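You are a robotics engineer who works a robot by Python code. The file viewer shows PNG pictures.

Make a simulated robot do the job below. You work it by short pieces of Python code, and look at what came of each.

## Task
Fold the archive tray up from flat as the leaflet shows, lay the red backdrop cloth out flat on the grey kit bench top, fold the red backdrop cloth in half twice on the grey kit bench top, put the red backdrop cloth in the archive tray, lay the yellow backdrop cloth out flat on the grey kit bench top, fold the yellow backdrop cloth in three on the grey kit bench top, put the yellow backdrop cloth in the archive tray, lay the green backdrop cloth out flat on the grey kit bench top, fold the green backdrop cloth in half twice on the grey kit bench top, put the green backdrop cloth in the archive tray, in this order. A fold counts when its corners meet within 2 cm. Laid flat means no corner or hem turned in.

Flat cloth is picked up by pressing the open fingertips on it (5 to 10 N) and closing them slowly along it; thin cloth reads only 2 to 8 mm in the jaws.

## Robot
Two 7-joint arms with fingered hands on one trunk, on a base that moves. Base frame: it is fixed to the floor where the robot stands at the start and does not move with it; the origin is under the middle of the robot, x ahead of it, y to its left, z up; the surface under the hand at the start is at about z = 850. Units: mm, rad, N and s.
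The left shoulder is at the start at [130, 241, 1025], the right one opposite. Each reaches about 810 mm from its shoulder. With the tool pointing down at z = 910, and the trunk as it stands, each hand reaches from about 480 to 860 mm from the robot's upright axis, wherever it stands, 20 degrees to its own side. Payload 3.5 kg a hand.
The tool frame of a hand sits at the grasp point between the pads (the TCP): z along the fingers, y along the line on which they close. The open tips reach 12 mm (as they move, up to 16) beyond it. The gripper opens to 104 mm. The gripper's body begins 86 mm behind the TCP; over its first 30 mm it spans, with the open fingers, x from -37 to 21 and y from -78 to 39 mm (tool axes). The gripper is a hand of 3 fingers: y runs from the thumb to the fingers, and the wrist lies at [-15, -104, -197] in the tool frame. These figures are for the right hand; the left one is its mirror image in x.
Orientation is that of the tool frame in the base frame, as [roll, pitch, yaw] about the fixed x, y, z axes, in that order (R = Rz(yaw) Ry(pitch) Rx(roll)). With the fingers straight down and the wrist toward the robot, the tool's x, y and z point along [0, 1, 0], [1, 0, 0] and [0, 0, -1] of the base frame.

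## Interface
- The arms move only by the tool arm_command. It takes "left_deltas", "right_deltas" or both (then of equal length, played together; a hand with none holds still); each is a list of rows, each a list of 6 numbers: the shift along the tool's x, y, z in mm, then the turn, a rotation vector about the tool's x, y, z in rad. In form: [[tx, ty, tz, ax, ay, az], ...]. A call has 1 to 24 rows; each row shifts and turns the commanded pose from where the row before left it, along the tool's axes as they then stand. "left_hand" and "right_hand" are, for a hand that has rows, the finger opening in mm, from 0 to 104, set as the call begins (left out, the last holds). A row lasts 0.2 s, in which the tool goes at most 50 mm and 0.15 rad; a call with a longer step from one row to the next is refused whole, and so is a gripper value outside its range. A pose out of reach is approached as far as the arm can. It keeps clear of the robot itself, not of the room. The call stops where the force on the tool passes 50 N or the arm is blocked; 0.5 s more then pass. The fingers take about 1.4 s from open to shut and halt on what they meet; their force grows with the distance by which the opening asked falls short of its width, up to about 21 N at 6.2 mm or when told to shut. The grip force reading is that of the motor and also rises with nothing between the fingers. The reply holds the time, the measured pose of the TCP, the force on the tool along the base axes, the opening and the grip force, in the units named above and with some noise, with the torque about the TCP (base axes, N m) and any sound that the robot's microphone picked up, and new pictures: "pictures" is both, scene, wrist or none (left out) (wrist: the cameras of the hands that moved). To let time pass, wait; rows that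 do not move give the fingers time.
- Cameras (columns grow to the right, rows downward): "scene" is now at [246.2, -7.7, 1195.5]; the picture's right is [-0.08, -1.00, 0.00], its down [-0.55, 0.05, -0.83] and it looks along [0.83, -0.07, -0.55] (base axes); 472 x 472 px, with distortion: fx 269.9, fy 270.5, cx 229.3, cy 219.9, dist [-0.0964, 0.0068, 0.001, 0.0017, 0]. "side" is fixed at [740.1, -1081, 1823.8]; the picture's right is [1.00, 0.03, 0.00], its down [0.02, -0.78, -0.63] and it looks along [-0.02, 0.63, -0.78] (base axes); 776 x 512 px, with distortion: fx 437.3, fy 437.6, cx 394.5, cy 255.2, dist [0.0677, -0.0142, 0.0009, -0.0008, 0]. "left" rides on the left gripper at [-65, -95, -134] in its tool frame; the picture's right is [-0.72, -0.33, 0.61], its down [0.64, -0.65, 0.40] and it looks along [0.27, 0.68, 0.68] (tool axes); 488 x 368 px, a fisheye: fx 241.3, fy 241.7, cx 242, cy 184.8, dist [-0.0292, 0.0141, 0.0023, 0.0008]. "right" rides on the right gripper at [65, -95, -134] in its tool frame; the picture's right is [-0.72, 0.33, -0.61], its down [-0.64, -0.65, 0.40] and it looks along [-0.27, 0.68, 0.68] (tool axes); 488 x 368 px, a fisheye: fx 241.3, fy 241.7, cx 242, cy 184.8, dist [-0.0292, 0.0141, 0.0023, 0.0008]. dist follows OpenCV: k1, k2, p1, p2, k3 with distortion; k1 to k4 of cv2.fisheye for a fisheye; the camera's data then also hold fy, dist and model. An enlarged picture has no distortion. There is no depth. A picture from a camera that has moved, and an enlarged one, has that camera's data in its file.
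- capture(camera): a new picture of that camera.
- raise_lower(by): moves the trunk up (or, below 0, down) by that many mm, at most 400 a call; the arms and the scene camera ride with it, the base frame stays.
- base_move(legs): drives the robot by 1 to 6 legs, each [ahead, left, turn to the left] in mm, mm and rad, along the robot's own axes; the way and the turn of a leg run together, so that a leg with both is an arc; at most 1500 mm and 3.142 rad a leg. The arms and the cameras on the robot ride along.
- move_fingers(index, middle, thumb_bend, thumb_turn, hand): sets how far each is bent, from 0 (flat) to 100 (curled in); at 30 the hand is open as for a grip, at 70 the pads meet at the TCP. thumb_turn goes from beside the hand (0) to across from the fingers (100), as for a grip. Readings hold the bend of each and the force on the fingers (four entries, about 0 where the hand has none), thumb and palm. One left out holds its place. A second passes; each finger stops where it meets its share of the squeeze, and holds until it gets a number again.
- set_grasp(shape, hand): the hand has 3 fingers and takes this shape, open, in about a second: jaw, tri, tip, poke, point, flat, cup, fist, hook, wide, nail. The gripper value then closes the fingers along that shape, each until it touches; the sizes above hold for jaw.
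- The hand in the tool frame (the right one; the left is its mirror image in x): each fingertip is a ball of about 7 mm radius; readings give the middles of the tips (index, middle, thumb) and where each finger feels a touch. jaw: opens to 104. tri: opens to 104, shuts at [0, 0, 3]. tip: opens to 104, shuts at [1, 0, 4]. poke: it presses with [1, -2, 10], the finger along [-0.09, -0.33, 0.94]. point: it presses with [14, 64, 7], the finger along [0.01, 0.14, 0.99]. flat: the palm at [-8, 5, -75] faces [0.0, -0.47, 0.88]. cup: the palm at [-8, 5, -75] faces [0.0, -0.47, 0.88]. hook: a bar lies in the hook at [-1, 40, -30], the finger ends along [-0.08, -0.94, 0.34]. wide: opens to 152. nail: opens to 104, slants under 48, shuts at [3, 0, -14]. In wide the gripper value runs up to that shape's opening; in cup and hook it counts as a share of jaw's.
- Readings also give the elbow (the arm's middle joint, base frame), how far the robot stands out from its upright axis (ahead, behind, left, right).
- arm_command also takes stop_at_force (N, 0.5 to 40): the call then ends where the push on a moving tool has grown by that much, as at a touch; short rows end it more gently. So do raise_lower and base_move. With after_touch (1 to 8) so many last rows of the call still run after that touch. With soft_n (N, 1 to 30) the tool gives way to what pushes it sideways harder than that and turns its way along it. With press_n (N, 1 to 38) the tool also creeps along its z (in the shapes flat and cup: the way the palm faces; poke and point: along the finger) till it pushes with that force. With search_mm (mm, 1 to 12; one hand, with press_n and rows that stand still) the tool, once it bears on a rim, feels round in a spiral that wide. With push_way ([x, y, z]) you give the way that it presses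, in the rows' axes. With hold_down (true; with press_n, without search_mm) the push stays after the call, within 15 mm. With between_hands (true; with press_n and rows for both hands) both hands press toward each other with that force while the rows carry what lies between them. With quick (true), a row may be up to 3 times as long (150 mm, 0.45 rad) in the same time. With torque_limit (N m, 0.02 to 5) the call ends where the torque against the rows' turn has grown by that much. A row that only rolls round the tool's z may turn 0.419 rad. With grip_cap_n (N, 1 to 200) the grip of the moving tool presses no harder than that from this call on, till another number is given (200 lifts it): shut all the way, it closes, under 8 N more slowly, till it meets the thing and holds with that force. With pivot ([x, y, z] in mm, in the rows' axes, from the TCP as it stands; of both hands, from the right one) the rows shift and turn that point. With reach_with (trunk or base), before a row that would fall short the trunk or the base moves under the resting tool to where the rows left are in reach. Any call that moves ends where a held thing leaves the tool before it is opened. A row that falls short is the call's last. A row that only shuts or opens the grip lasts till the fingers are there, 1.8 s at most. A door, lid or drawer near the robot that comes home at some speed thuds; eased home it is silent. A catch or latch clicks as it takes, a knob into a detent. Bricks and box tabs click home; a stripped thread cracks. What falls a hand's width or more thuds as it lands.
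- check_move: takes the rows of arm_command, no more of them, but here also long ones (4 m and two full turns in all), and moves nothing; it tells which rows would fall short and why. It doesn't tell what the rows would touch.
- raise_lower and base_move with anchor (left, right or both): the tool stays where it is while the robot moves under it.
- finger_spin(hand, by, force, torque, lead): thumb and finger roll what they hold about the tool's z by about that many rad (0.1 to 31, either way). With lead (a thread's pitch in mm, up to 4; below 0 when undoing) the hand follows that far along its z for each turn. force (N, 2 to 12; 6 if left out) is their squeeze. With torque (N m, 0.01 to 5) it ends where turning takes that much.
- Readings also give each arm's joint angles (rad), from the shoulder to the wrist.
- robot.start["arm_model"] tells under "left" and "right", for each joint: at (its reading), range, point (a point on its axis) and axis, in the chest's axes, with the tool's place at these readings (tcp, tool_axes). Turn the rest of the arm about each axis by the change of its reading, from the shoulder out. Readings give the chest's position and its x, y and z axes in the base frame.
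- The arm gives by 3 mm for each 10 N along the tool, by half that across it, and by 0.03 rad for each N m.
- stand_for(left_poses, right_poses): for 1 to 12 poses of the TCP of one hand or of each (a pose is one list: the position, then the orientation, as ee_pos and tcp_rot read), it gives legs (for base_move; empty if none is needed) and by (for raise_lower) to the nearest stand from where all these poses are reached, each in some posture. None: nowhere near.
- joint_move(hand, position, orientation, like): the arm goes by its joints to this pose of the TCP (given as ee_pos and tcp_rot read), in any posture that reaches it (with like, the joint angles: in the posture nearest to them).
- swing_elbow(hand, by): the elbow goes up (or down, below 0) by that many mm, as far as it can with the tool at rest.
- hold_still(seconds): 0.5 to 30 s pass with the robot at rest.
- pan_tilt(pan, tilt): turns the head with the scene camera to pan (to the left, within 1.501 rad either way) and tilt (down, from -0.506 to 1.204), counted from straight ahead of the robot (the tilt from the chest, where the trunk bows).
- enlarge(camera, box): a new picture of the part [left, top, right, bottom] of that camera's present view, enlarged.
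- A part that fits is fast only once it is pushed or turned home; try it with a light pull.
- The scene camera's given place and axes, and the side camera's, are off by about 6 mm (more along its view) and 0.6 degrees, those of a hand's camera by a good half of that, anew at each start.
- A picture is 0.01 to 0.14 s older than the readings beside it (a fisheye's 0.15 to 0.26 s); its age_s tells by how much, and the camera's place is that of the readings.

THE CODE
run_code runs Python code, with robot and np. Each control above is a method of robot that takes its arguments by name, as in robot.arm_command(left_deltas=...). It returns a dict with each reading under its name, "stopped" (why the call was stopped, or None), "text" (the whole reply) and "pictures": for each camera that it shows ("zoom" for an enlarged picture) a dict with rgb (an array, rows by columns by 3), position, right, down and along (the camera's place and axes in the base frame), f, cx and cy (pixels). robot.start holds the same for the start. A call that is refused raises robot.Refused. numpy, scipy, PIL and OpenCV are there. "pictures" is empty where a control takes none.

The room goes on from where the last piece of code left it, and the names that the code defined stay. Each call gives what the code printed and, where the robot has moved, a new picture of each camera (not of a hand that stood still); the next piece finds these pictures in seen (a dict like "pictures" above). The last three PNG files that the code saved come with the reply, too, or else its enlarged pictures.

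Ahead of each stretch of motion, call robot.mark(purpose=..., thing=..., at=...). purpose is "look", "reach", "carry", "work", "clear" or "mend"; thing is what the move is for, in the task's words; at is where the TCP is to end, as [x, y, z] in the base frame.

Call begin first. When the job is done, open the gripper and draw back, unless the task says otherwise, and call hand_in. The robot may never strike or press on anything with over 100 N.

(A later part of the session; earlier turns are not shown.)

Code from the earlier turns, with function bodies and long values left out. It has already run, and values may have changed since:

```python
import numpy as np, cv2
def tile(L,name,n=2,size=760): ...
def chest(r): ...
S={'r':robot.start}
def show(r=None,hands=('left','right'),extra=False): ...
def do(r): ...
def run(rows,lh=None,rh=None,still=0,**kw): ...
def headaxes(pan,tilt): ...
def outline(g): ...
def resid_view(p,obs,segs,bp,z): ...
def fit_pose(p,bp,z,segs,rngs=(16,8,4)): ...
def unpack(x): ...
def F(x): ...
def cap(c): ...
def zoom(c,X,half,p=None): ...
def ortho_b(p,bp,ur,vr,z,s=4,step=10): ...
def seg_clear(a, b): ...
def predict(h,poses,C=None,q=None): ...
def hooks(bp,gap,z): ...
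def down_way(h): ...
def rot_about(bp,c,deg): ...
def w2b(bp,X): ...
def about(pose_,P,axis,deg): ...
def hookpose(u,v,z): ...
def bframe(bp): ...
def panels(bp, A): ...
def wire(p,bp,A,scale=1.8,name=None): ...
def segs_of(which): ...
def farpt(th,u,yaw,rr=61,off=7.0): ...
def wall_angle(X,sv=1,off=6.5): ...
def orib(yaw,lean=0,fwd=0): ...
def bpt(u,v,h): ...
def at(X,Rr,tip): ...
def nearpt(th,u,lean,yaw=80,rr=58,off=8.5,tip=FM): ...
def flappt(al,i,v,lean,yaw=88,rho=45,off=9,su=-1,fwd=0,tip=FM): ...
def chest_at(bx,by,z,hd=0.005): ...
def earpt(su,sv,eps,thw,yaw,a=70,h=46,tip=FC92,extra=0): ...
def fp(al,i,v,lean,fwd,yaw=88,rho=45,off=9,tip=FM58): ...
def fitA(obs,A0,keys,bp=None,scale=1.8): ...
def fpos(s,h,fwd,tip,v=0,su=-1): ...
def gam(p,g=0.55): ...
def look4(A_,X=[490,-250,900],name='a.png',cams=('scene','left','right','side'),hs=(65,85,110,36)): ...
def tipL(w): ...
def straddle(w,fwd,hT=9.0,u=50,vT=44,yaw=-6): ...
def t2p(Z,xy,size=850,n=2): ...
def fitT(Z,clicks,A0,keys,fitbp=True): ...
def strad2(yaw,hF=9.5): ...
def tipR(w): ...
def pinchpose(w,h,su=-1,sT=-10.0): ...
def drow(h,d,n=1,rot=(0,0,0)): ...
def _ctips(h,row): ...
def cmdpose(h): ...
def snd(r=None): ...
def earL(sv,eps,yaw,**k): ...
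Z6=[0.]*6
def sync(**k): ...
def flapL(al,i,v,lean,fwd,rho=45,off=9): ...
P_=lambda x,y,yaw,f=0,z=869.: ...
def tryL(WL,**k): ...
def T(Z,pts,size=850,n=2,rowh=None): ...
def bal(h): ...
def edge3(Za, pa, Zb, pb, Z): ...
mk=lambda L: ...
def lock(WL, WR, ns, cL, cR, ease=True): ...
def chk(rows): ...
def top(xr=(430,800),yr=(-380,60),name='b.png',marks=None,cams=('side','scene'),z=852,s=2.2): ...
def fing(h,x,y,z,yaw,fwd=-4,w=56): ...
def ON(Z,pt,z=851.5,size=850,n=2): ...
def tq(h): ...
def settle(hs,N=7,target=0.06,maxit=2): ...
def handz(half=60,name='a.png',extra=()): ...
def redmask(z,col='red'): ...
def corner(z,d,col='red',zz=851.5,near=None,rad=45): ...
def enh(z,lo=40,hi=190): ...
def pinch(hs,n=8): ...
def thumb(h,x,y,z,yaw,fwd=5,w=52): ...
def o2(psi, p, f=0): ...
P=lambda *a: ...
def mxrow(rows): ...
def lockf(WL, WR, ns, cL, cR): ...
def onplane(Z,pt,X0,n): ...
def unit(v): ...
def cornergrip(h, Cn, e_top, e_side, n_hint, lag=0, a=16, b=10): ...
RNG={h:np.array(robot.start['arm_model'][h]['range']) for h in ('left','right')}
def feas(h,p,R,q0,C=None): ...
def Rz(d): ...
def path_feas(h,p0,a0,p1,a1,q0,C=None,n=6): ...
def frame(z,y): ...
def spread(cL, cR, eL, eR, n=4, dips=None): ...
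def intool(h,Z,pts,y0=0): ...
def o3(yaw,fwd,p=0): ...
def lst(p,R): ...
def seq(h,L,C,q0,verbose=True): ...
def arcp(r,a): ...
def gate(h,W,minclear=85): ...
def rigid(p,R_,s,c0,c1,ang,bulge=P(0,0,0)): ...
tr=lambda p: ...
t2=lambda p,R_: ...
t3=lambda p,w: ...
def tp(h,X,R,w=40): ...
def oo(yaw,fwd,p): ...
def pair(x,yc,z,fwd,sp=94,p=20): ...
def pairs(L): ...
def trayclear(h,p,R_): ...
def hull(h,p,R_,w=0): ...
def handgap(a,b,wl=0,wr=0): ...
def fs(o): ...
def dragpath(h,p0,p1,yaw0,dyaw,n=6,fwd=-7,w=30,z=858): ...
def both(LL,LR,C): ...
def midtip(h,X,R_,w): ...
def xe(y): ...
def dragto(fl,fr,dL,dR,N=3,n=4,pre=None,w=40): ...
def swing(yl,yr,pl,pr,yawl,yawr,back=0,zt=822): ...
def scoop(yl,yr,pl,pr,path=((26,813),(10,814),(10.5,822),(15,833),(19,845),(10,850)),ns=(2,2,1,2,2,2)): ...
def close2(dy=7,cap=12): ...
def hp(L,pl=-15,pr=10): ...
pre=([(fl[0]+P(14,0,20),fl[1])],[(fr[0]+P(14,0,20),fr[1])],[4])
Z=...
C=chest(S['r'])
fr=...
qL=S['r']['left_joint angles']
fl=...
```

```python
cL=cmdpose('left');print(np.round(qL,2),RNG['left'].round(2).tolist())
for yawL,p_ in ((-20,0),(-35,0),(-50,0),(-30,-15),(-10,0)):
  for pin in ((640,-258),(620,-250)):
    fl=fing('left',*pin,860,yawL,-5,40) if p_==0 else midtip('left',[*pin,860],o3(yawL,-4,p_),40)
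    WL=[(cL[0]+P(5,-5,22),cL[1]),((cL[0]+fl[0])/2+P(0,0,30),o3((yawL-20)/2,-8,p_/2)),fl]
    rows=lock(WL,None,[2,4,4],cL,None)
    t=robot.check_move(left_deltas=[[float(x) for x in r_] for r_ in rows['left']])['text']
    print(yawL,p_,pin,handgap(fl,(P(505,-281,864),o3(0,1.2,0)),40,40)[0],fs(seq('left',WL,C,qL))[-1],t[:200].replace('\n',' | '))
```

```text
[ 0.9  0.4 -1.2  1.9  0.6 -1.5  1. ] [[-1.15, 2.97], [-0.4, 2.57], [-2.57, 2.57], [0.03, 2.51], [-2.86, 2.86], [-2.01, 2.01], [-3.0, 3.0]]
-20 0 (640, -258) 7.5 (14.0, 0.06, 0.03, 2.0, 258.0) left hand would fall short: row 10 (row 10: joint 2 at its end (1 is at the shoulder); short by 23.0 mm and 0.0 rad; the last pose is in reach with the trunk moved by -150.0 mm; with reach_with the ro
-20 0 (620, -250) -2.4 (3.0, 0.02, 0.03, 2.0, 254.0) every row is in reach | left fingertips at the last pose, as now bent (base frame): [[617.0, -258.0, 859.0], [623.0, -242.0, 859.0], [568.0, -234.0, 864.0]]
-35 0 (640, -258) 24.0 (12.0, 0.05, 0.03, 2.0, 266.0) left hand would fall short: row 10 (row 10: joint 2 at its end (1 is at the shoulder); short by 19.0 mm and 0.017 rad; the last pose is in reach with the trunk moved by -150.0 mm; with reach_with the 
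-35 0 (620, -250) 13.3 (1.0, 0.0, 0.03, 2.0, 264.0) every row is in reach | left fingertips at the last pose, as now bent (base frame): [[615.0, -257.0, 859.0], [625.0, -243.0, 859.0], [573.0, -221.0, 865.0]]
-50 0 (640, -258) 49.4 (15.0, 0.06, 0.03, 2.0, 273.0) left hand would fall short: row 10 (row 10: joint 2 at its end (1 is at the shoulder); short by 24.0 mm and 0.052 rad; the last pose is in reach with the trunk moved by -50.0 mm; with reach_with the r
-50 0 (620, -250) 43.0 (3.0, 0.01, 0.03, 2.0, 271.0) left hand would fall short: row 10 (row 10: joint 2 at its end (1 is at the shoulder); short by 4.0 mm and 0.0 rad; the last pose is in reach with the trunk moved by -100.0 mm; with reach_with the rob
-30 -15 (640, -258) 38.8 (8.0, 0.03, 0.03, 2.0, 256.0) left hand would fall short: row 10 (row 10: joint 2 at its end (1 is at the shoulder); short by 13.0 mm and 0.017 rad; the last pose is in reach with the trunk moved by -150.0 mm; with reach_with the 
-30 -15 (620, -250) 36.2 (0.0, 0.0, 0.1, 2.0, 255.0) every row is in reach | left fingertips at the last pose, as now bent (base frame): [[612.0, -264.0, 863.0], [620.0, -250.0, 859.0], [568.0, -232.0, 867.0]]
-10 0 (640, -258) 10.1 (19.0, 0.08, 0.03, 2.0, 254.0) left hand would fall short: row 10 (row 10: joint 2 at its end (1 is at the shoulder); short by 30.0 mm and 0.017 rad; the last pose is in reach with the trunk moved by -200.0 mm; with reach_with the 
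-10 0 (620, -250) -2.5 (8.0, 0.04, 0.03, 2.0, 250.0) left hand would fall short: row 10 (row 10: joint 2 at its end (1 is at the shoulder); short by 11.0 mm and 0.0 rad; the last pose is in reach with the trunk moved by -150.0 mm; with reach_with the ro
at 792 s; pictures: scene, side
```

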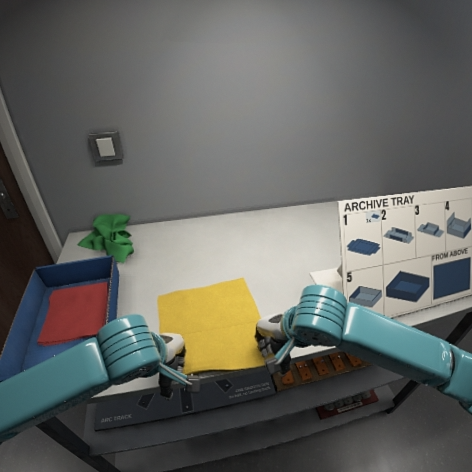

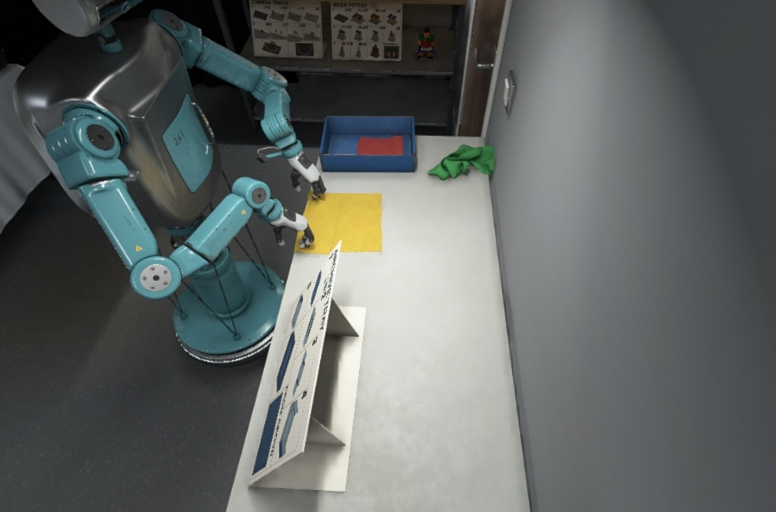

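```python
cL=cmdpose('left');cR=cmdpose('right')
fl=midtip('left',[620,-251,861],o3(-34,-3,-15),40)
fr=(P(496.5,-281,866.5),o3(11,1.2,0))
WL=[(cL[0]+P(6,-4,24),o3(-21,-11,-2)),((cL[0]+fl[0])/2+P(12,0,36),o3(-29,-6,-9)),(fl[0]+P(-8,8,14),fl[1]),fl]
WR=[(cR[0]+P(5,0,16),o3(12,-11,0)),(P(462,-280,888),o3(11.5,-4,0)),(fr[0]+P(-3,0,10),fr[1]),fr]
print([handgap(a,b,40,40) for a,b in zip(WL,WR)])
rows=lockf(WL,WR,[2,4,4,2],cL,cR)
if gate('right',WR) and chk(rows) and min(handgap(a,b,40,40)[0] for a,b in zip(WL,WR))>20:
    robot.mark(purpose='mend',thing='yellow backdrop cloth',at=[496,-281,864])
    run(rows);show(S['r'])
    Z=[zoom('side',P(530,-172,850),48),zoom('side',P(500,-288,855),20),zoom('left',P(510,-270,855),70),zoom('right',P(510,-270,853),80)]
    tile([gam(z,0.9) for z in Z],'a.png',2,850)
    ZZ=top((390,700),(-340,-20),s=2.6)
```

```text
[(77.4, 15, 15), (63.7, 15, 15), (43.2, 3, 9), (39.4, 4, 9)]
right [(0.0, 0.0, 0.35, 4.0, 201.0), (0.0, 0.0, 0.39, 4.0, 194.0), (0.0, 0.0, 0.48, 4.0, 186.0), (0.0, 0.0, 0.51, 4.0, 185.0)]
12 rows [(np.float64(37.6), np.float64(0.055)), (np.float64(10.4), np.float64(0.034))] every row is in reach
left fingertips at the last pose, as now bent (base frame): [[611.0, -265.0, 865.0], [620.0, -251.0, 860.0], [569.0, -229.0, 867.0]]
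right fingertips at the last pose, as now bent (base frame): [[522.0, -270.0, 863.0], [525.0, -287.0, 863.0], [469.0, -287.0, 863.0]]
t 794.5 stopped: None base [24.1, -99.0, 0.003]
  left [ 592.9 -244.   867.8] z [-0.2 -0.2 -1. ] y [ 0.8 -0.6 -0.1] F [0.0, -0.1, 0.4] w 39.5 g 0.2 ff [0.0, 0.0, 0.0, 0.1, 0.0, 0.1]
  right [ 497.6 -281.7  865.6] z [ 0.  0. -1.] y [1.  0.2 0. ] F [0.0, 0.8, 1.2] w 40.7 g 0.1 ff [0.1, 0.1, 0.1, 0.0, 0.0, 0.1]
   left joints allow a turn about the tool's z of : [0.0, -0.524]
   right joints allow a turn about the tool's z of : [1.222, -3.316]
   stops so far : 1, the hardest at 67 N
at 795 s; pictures: scene, right, left, side, a.png, b.png
```

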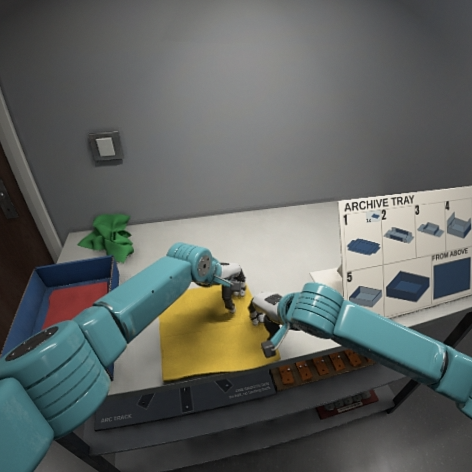

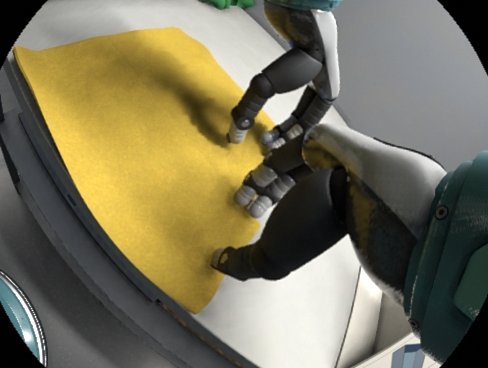

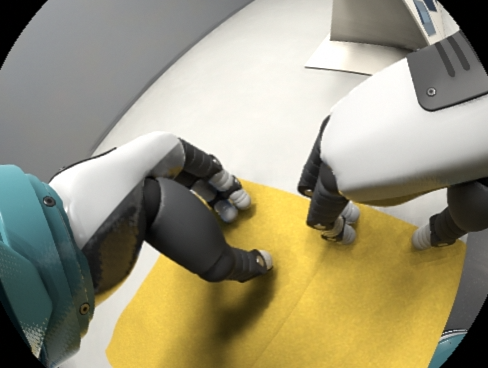

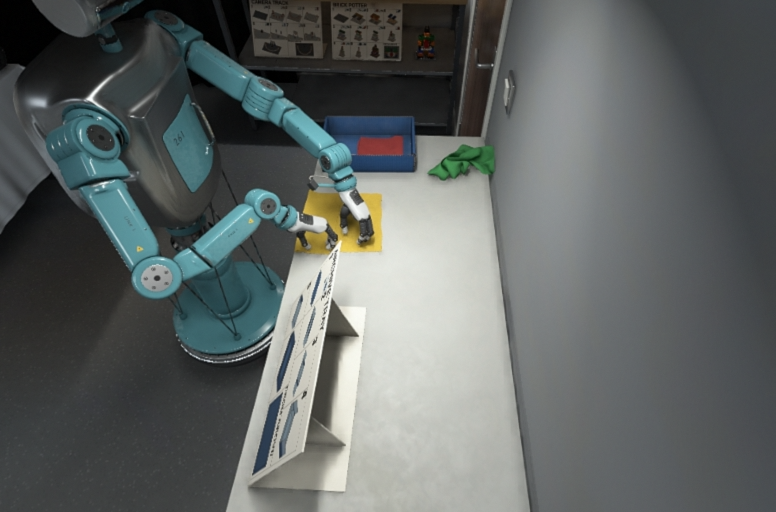

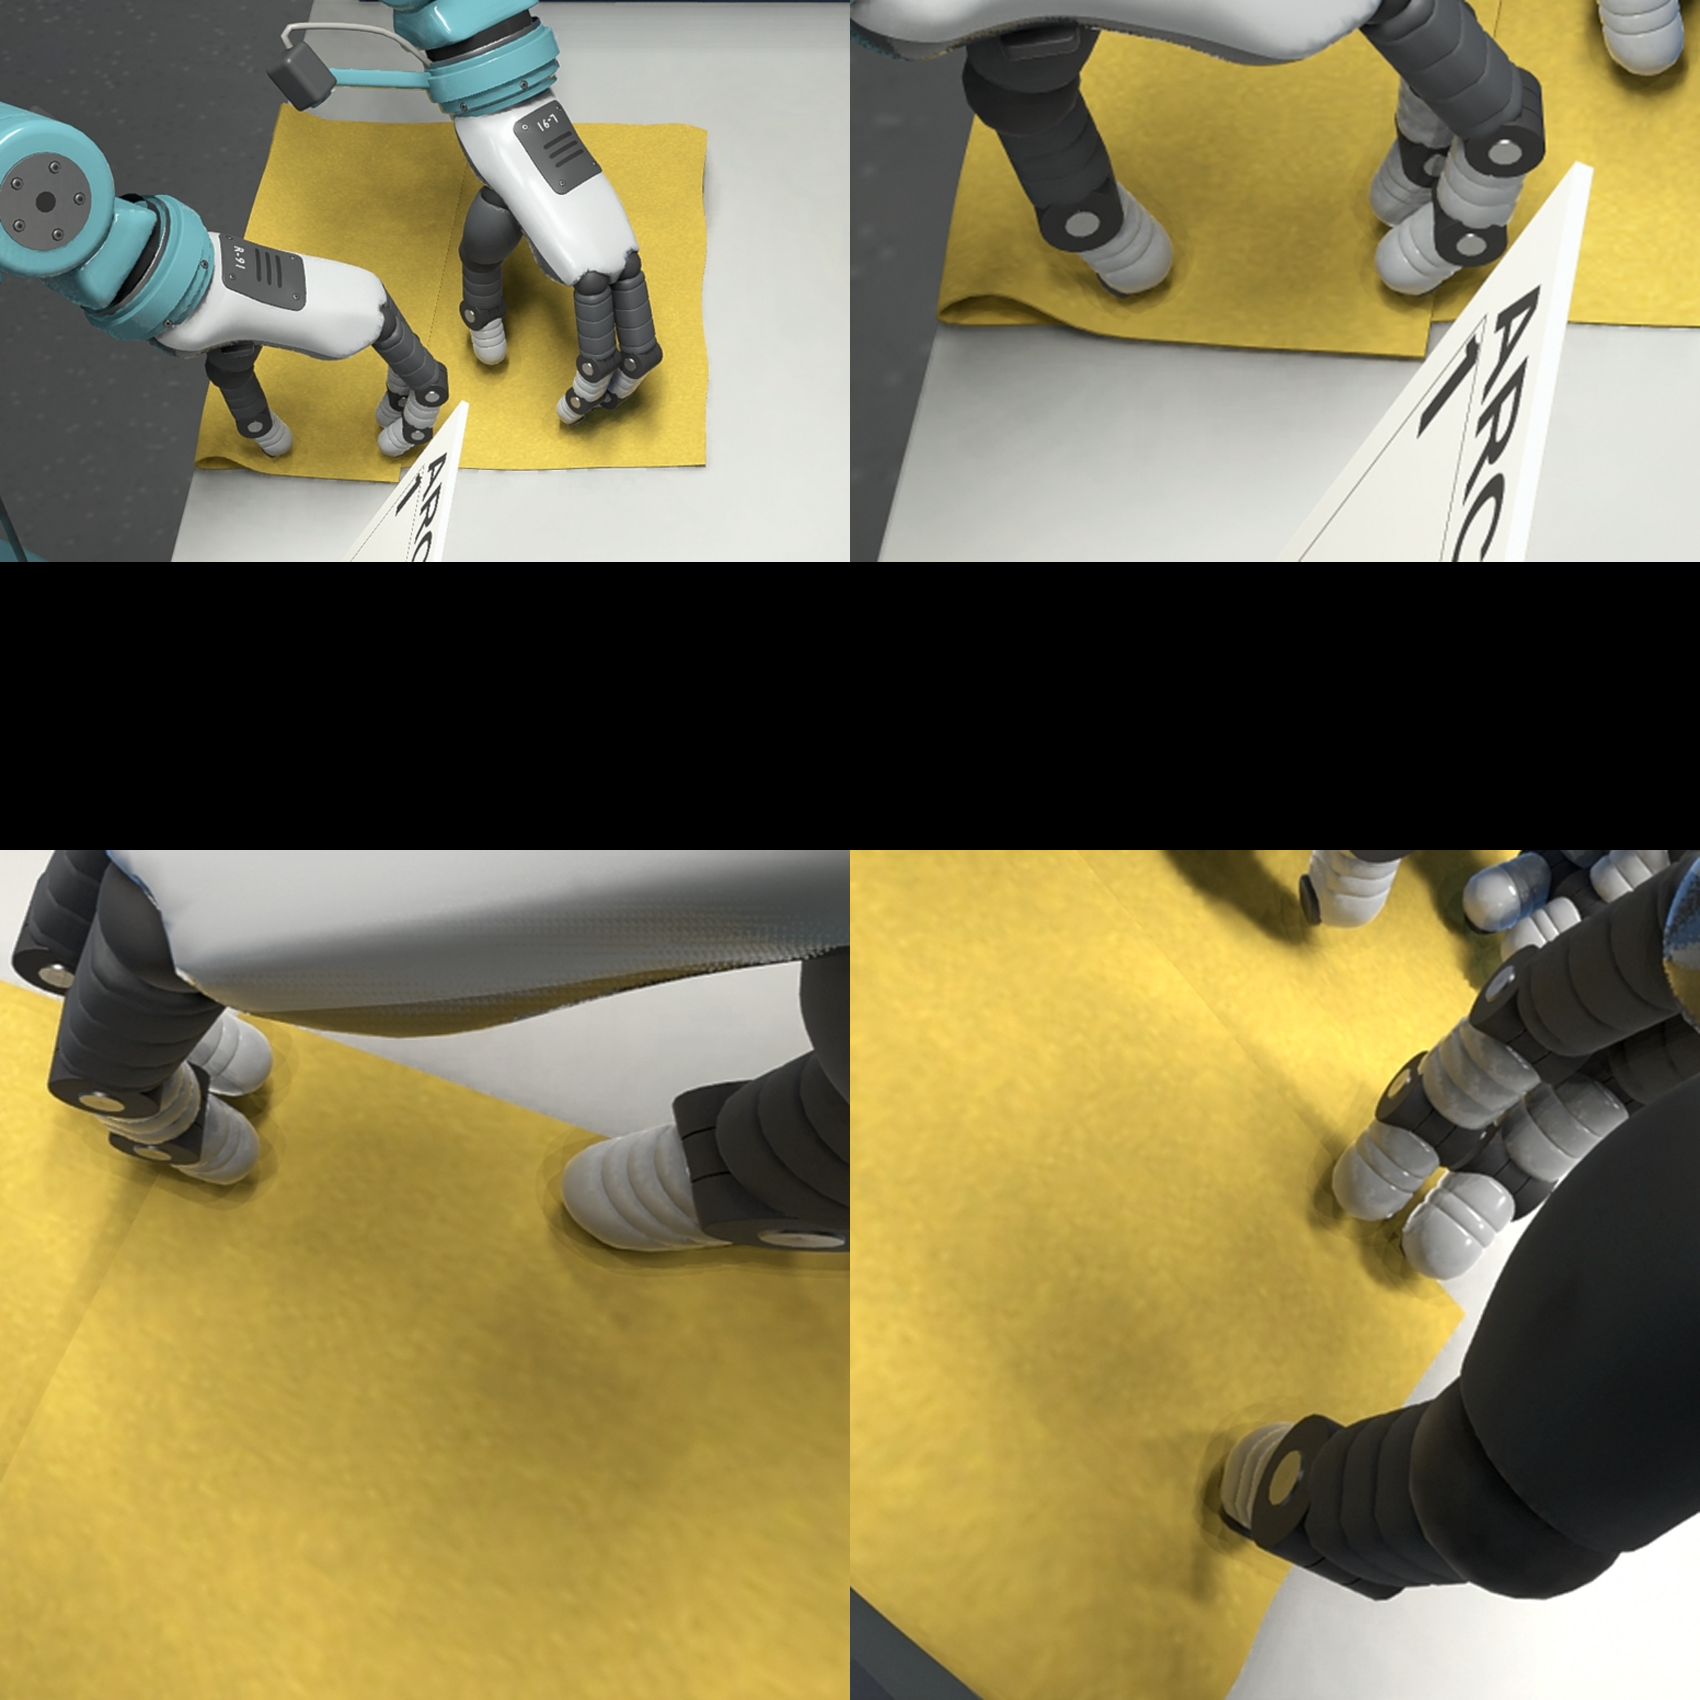

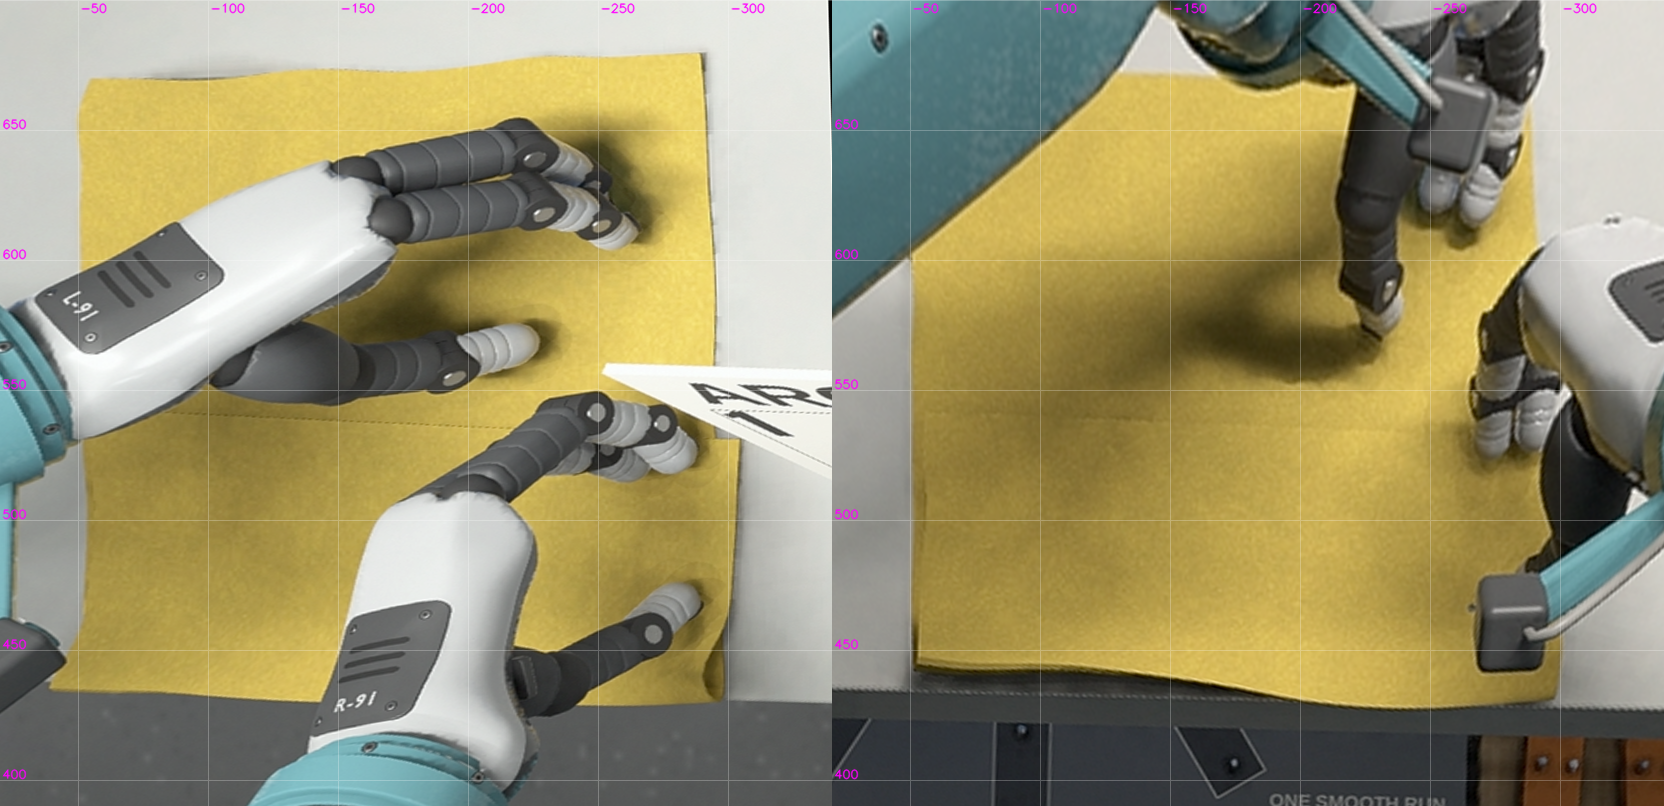

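```python
do(robot.arm_command(left_deltas=[Z6]*5,press_n=8,hold_down=True))
do(robot.arm_command(right_deltas=[[0,-4,1,0,0,0]]+[Z6]*4,press_n=6));show(S['r'])
print(tq('right'),S['r']['right_fingertips'])
print({k:v for k,v in S['r'].items() if 'right' in k and ('touch' in k or 'force' in k)})
```

```text
t 797.2 stopped: None base [24.1, -99.0, 0.003]
  left [ 591.2 -245.4  865.2] z [-0.2 -0.2 -1. ] y [ 0.8 -0.6 -0. ] F [-2.3, 2.5, 7.6] w 39.2 g 0.1 ff [0.0, 8.0, 0.1, 0.1, 0.0, 0.1]
  right [ 492.8 -281.9  862.2] z [ 0.  0. -1.] y [1.  0.2 0. ] F [-0.1, -0.7, 4.5] w 40.6 g 0.0 ff [0.0, 0.0, 0.0, 0.0, 0.0, 0.0]
   left_mean force : [-0.78, 1.7, 9.06]
   left_still pressing with : 8
   left_touch : [None, [16.0, 23.8, 10.8], None]
   right_mean force : [0.1, -0.55, 5.29]
   right joints allow a turn about the tool's z of : [1.222, -3.316]
   stops so far : 1, the hardest at 67 N
(np.float64(0.18436594956370933), 4.5) [[5.5, 26.6, 3.9], [-10.7, 26.9, 4.4], [-1.4, -27.1, 3.4]]
{'right_contact_force': [-0.1, -0.7, 4.5], 'right_mean force': [0.1, -0.55, 5.29], 'right_grasp_force': 0.0, 'right_finger forces': [0.0, 0.0, 0.0, 0.0, 0.0, 0.0]}
at 797 s; pictures: scene, right, side
```

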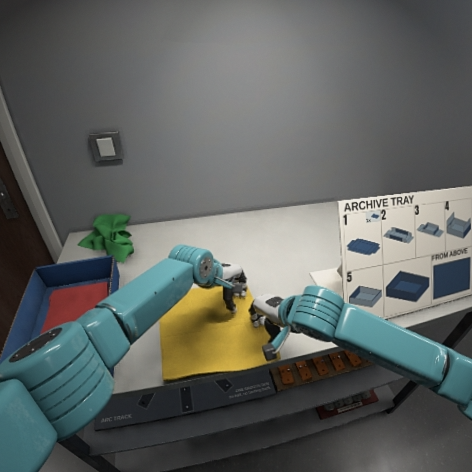

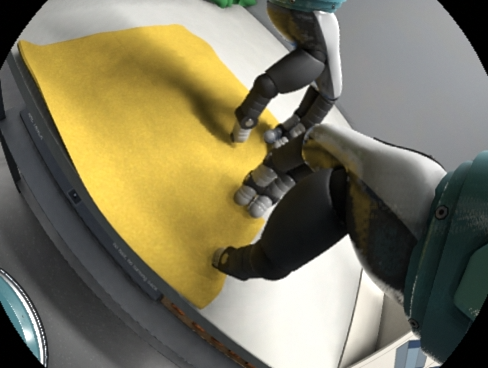

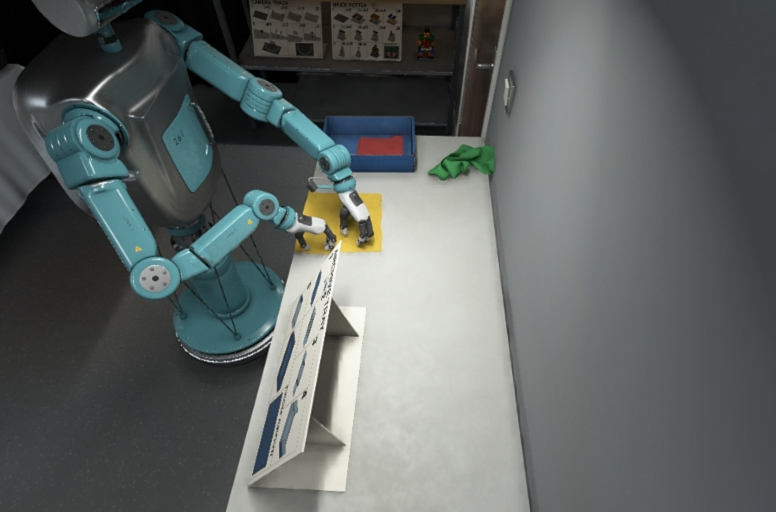

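```python
do(robot.arm_command(right_deltas=[[0,0,0.4,0.018,0,0]]+[Z6]*3,press_n=6));show(S['r'],hands=('right',))
print(tq('right'))
Z=[zoom('side',P(495,-285,858),16),zoom('left',P(495,-280,858),50)]
tile([gam(z,0.9) for z in Z],'a.png',2,850)
```

```text
t 798.5 stopped: None base [24.1, -99.0, 0.003]
  right [ 493.1 -281.8  863. ] z [ 0.  0. -1.] y [1.  0.2 0. ] F [-0.2, -0.3, 4.1] w 40.5 g 0.1 ff [0.0, 0.0, 0.1, 0.1, 0.1, 0.0]
   left_mean force : [-2.46, 2.45, 8.81]
   left_still pressing with : 8
   left_touch : [None, [15.1, 25.5, 11.7], None]
   right_mean force : [0.63, -0.56, 5.38]
   right joints allow a turn about the tool's z of : [1.222, -3.316]
   stops so far : 1, the hardest at 67 N
(np.float64(0.10389953368858638), 4.1)
at 799 s; pictures: scene, side, a.png
```

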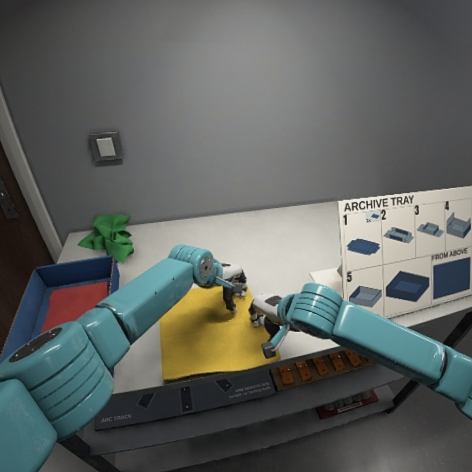

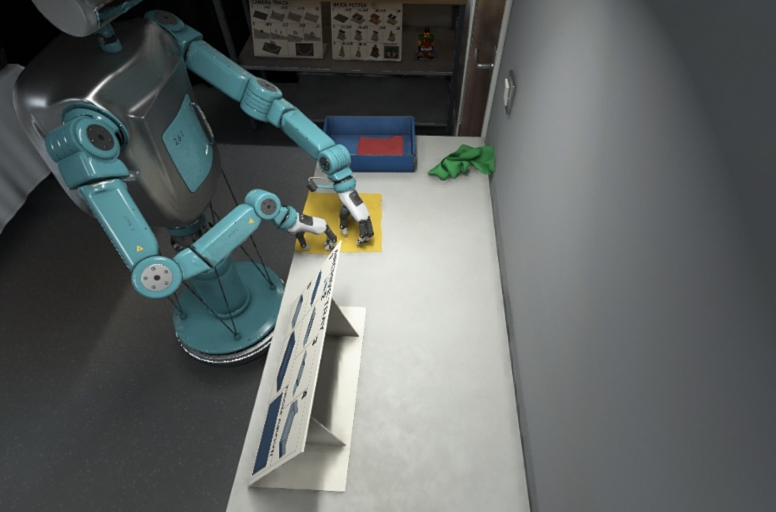

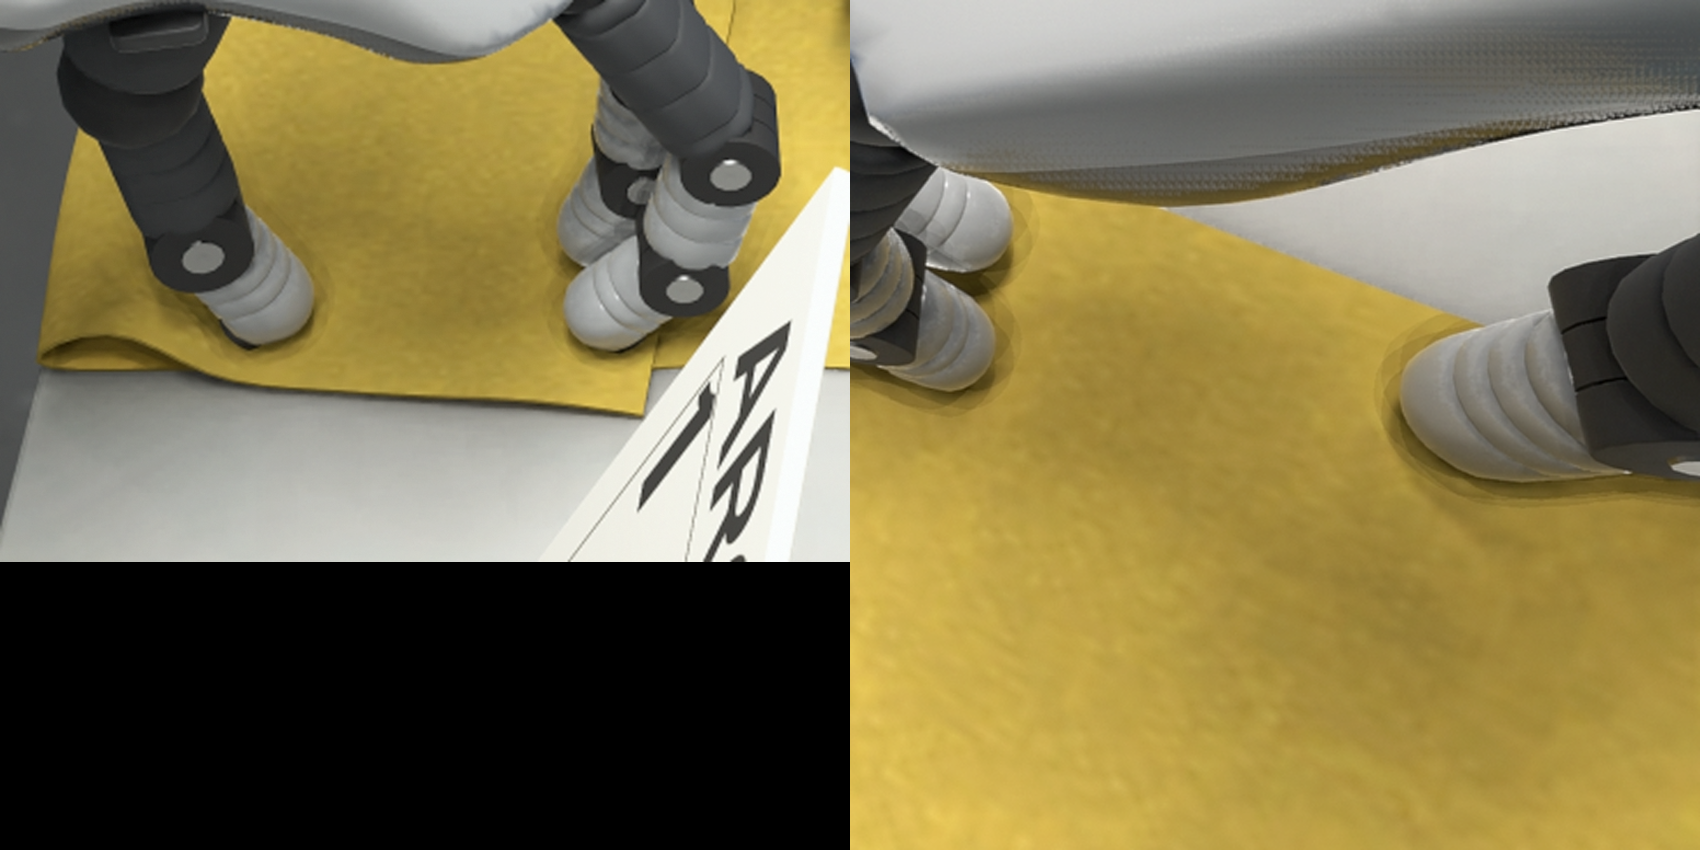

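```python
do(robot.arm_command(right_deltas=[[0,-7.5,0,0.004,0,0],Z6,Z6],right_hand=26,grip_cap_n=12,press_n=6));show(S['r'],hands=('right',))
print(tq('right'))
Z=[zoom('side',P(495,-285,858),16),zoom('left',P(495,-280,858),60),zoom('right',P(495,-270,858),80),zoom('side',P(540,-230,858),36)]
tile([gam(z,0.9) for z in Z],'a.png',2,850)
```

```text
t 799.7 stopped: None base [24.1, -99.0, 0.003]
  right [ 486.  -283.6  860.6] z [ 0.  0. -1.] y [1.  0.2 0. ] F [0.5, 0.7, 1.9] w 24.8 g 6.7 ff [0.0, 0.0, 0.0, 0.0, 0.0, 0.1]
   left_mean force : [-2.81, 2.37, 8.81]
   left_still pressing with : 8
   left_touch : [None, [15.3, 25.5, 12.1], None]
   right_mean force : [0.94, -0.17, 4.89]
   right joints allow a turn about the tool's z of : [1.396, -3.316]
   stops so far : 1, the hardest at 67 N
(np.float64(-0.023452162377112663), 1.9)
at 800 s; pictures: scene, right, side, a.png
```

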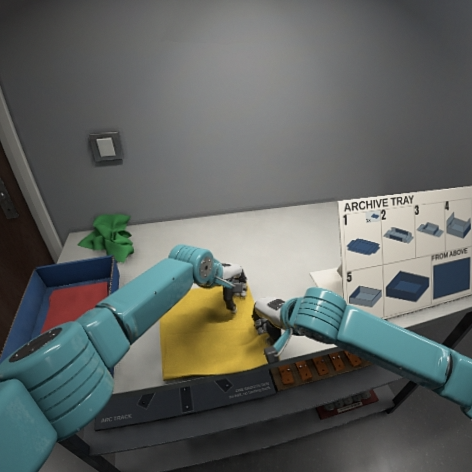

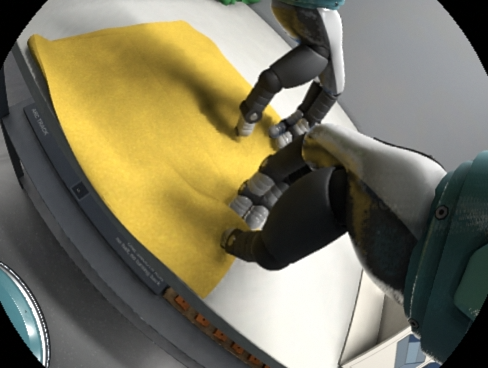

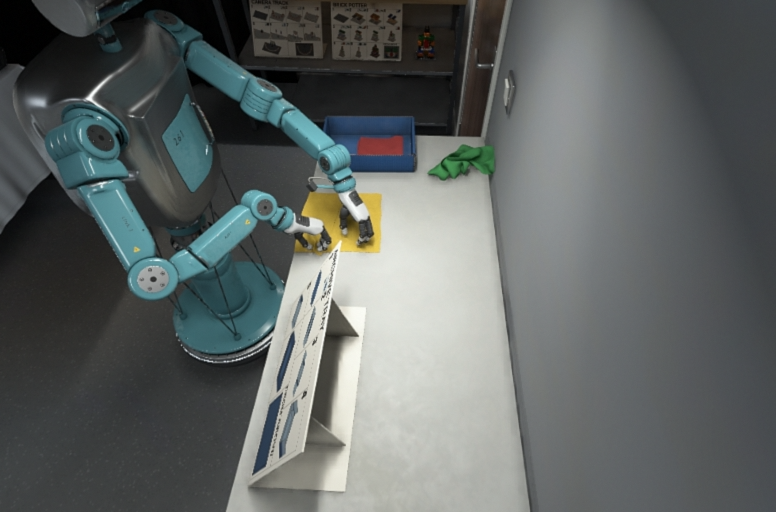

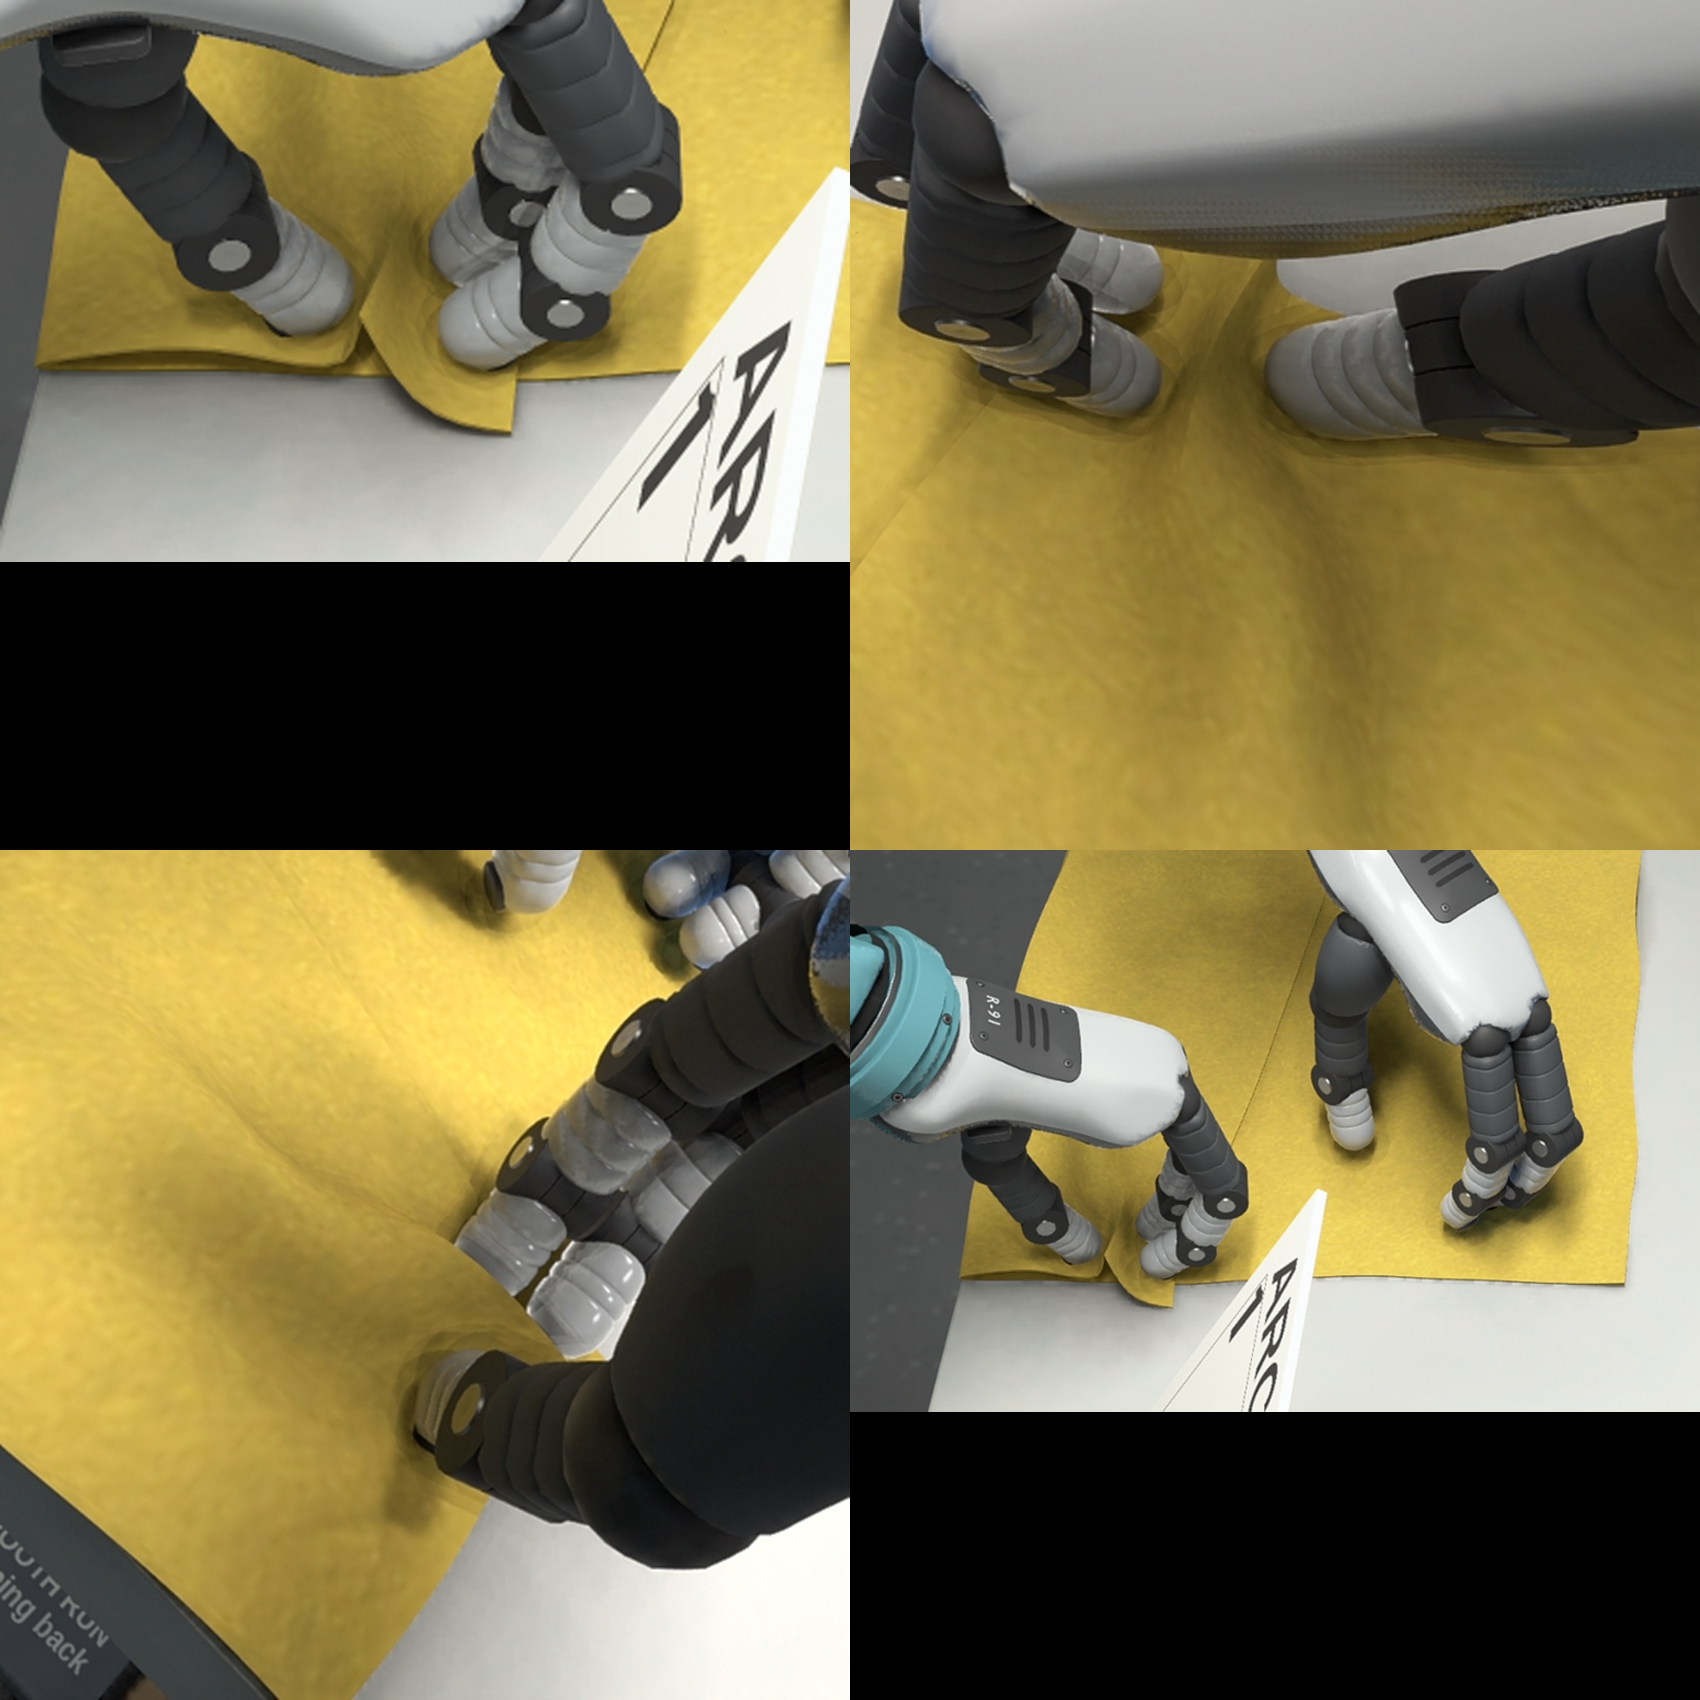

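```python
print(S['r']['right_fingertips'])
do(robot.arm_command(right_deltas=[[0,-4,0,0,0,0],[0,-2,0,0,0,0],Z6,Z6,Z6],right_hand=0,grip_cap_n=12,press_n=4));show(S['r'],hands=('right',))
print(tq('right'),S['r']['right_fingertips'])
Z=[zoom('side',P(485,-285,858),16),zoom('left',P(485,-280,858),60),zoom('right',P(485,-270,858),80),zoom('side',P(540,-230,858),36)]
tile([gam(z,0.9) for z in Z],'a.png',2,850)
```

```text
[[6.8, 13.1, 1.7], [-10.3, 15.8, 1.7], [2.2, -7.4, -0.8]]
t 802.0 stopped: None base [24.1, -99.0, 0.003]
  right [ 480.2 -285.1  862.1] z [ 0.  0. -1.] y [1.  0.2 0. ] F [0.6, -0.3, 5.7] w 10.0 g 12.1 ff [0.0, 0.1, 0.0, 0.0, 0.0, 0.1]
   left_mean force : [-2.28, 2.29, 8.03]
   left_still pressing with : 8
   left_touch : [None, [15.5, 26.5, 11.8], None]
   right_mean force : [0.9, -0.01, 4.52]
   right joints allow a turn about the tool's z of : [1.396, -3.316]
   stops so far : 1, the hardest at 67 N
(np.float64(-0.056720181431987045), 5.7) [[5.4, 9.4, 2.8], [-11.1, 8.3, 3.1], [0.1, -4.7, 0.5]]
at 802 s; pictures: scene, right, side, a.png
```

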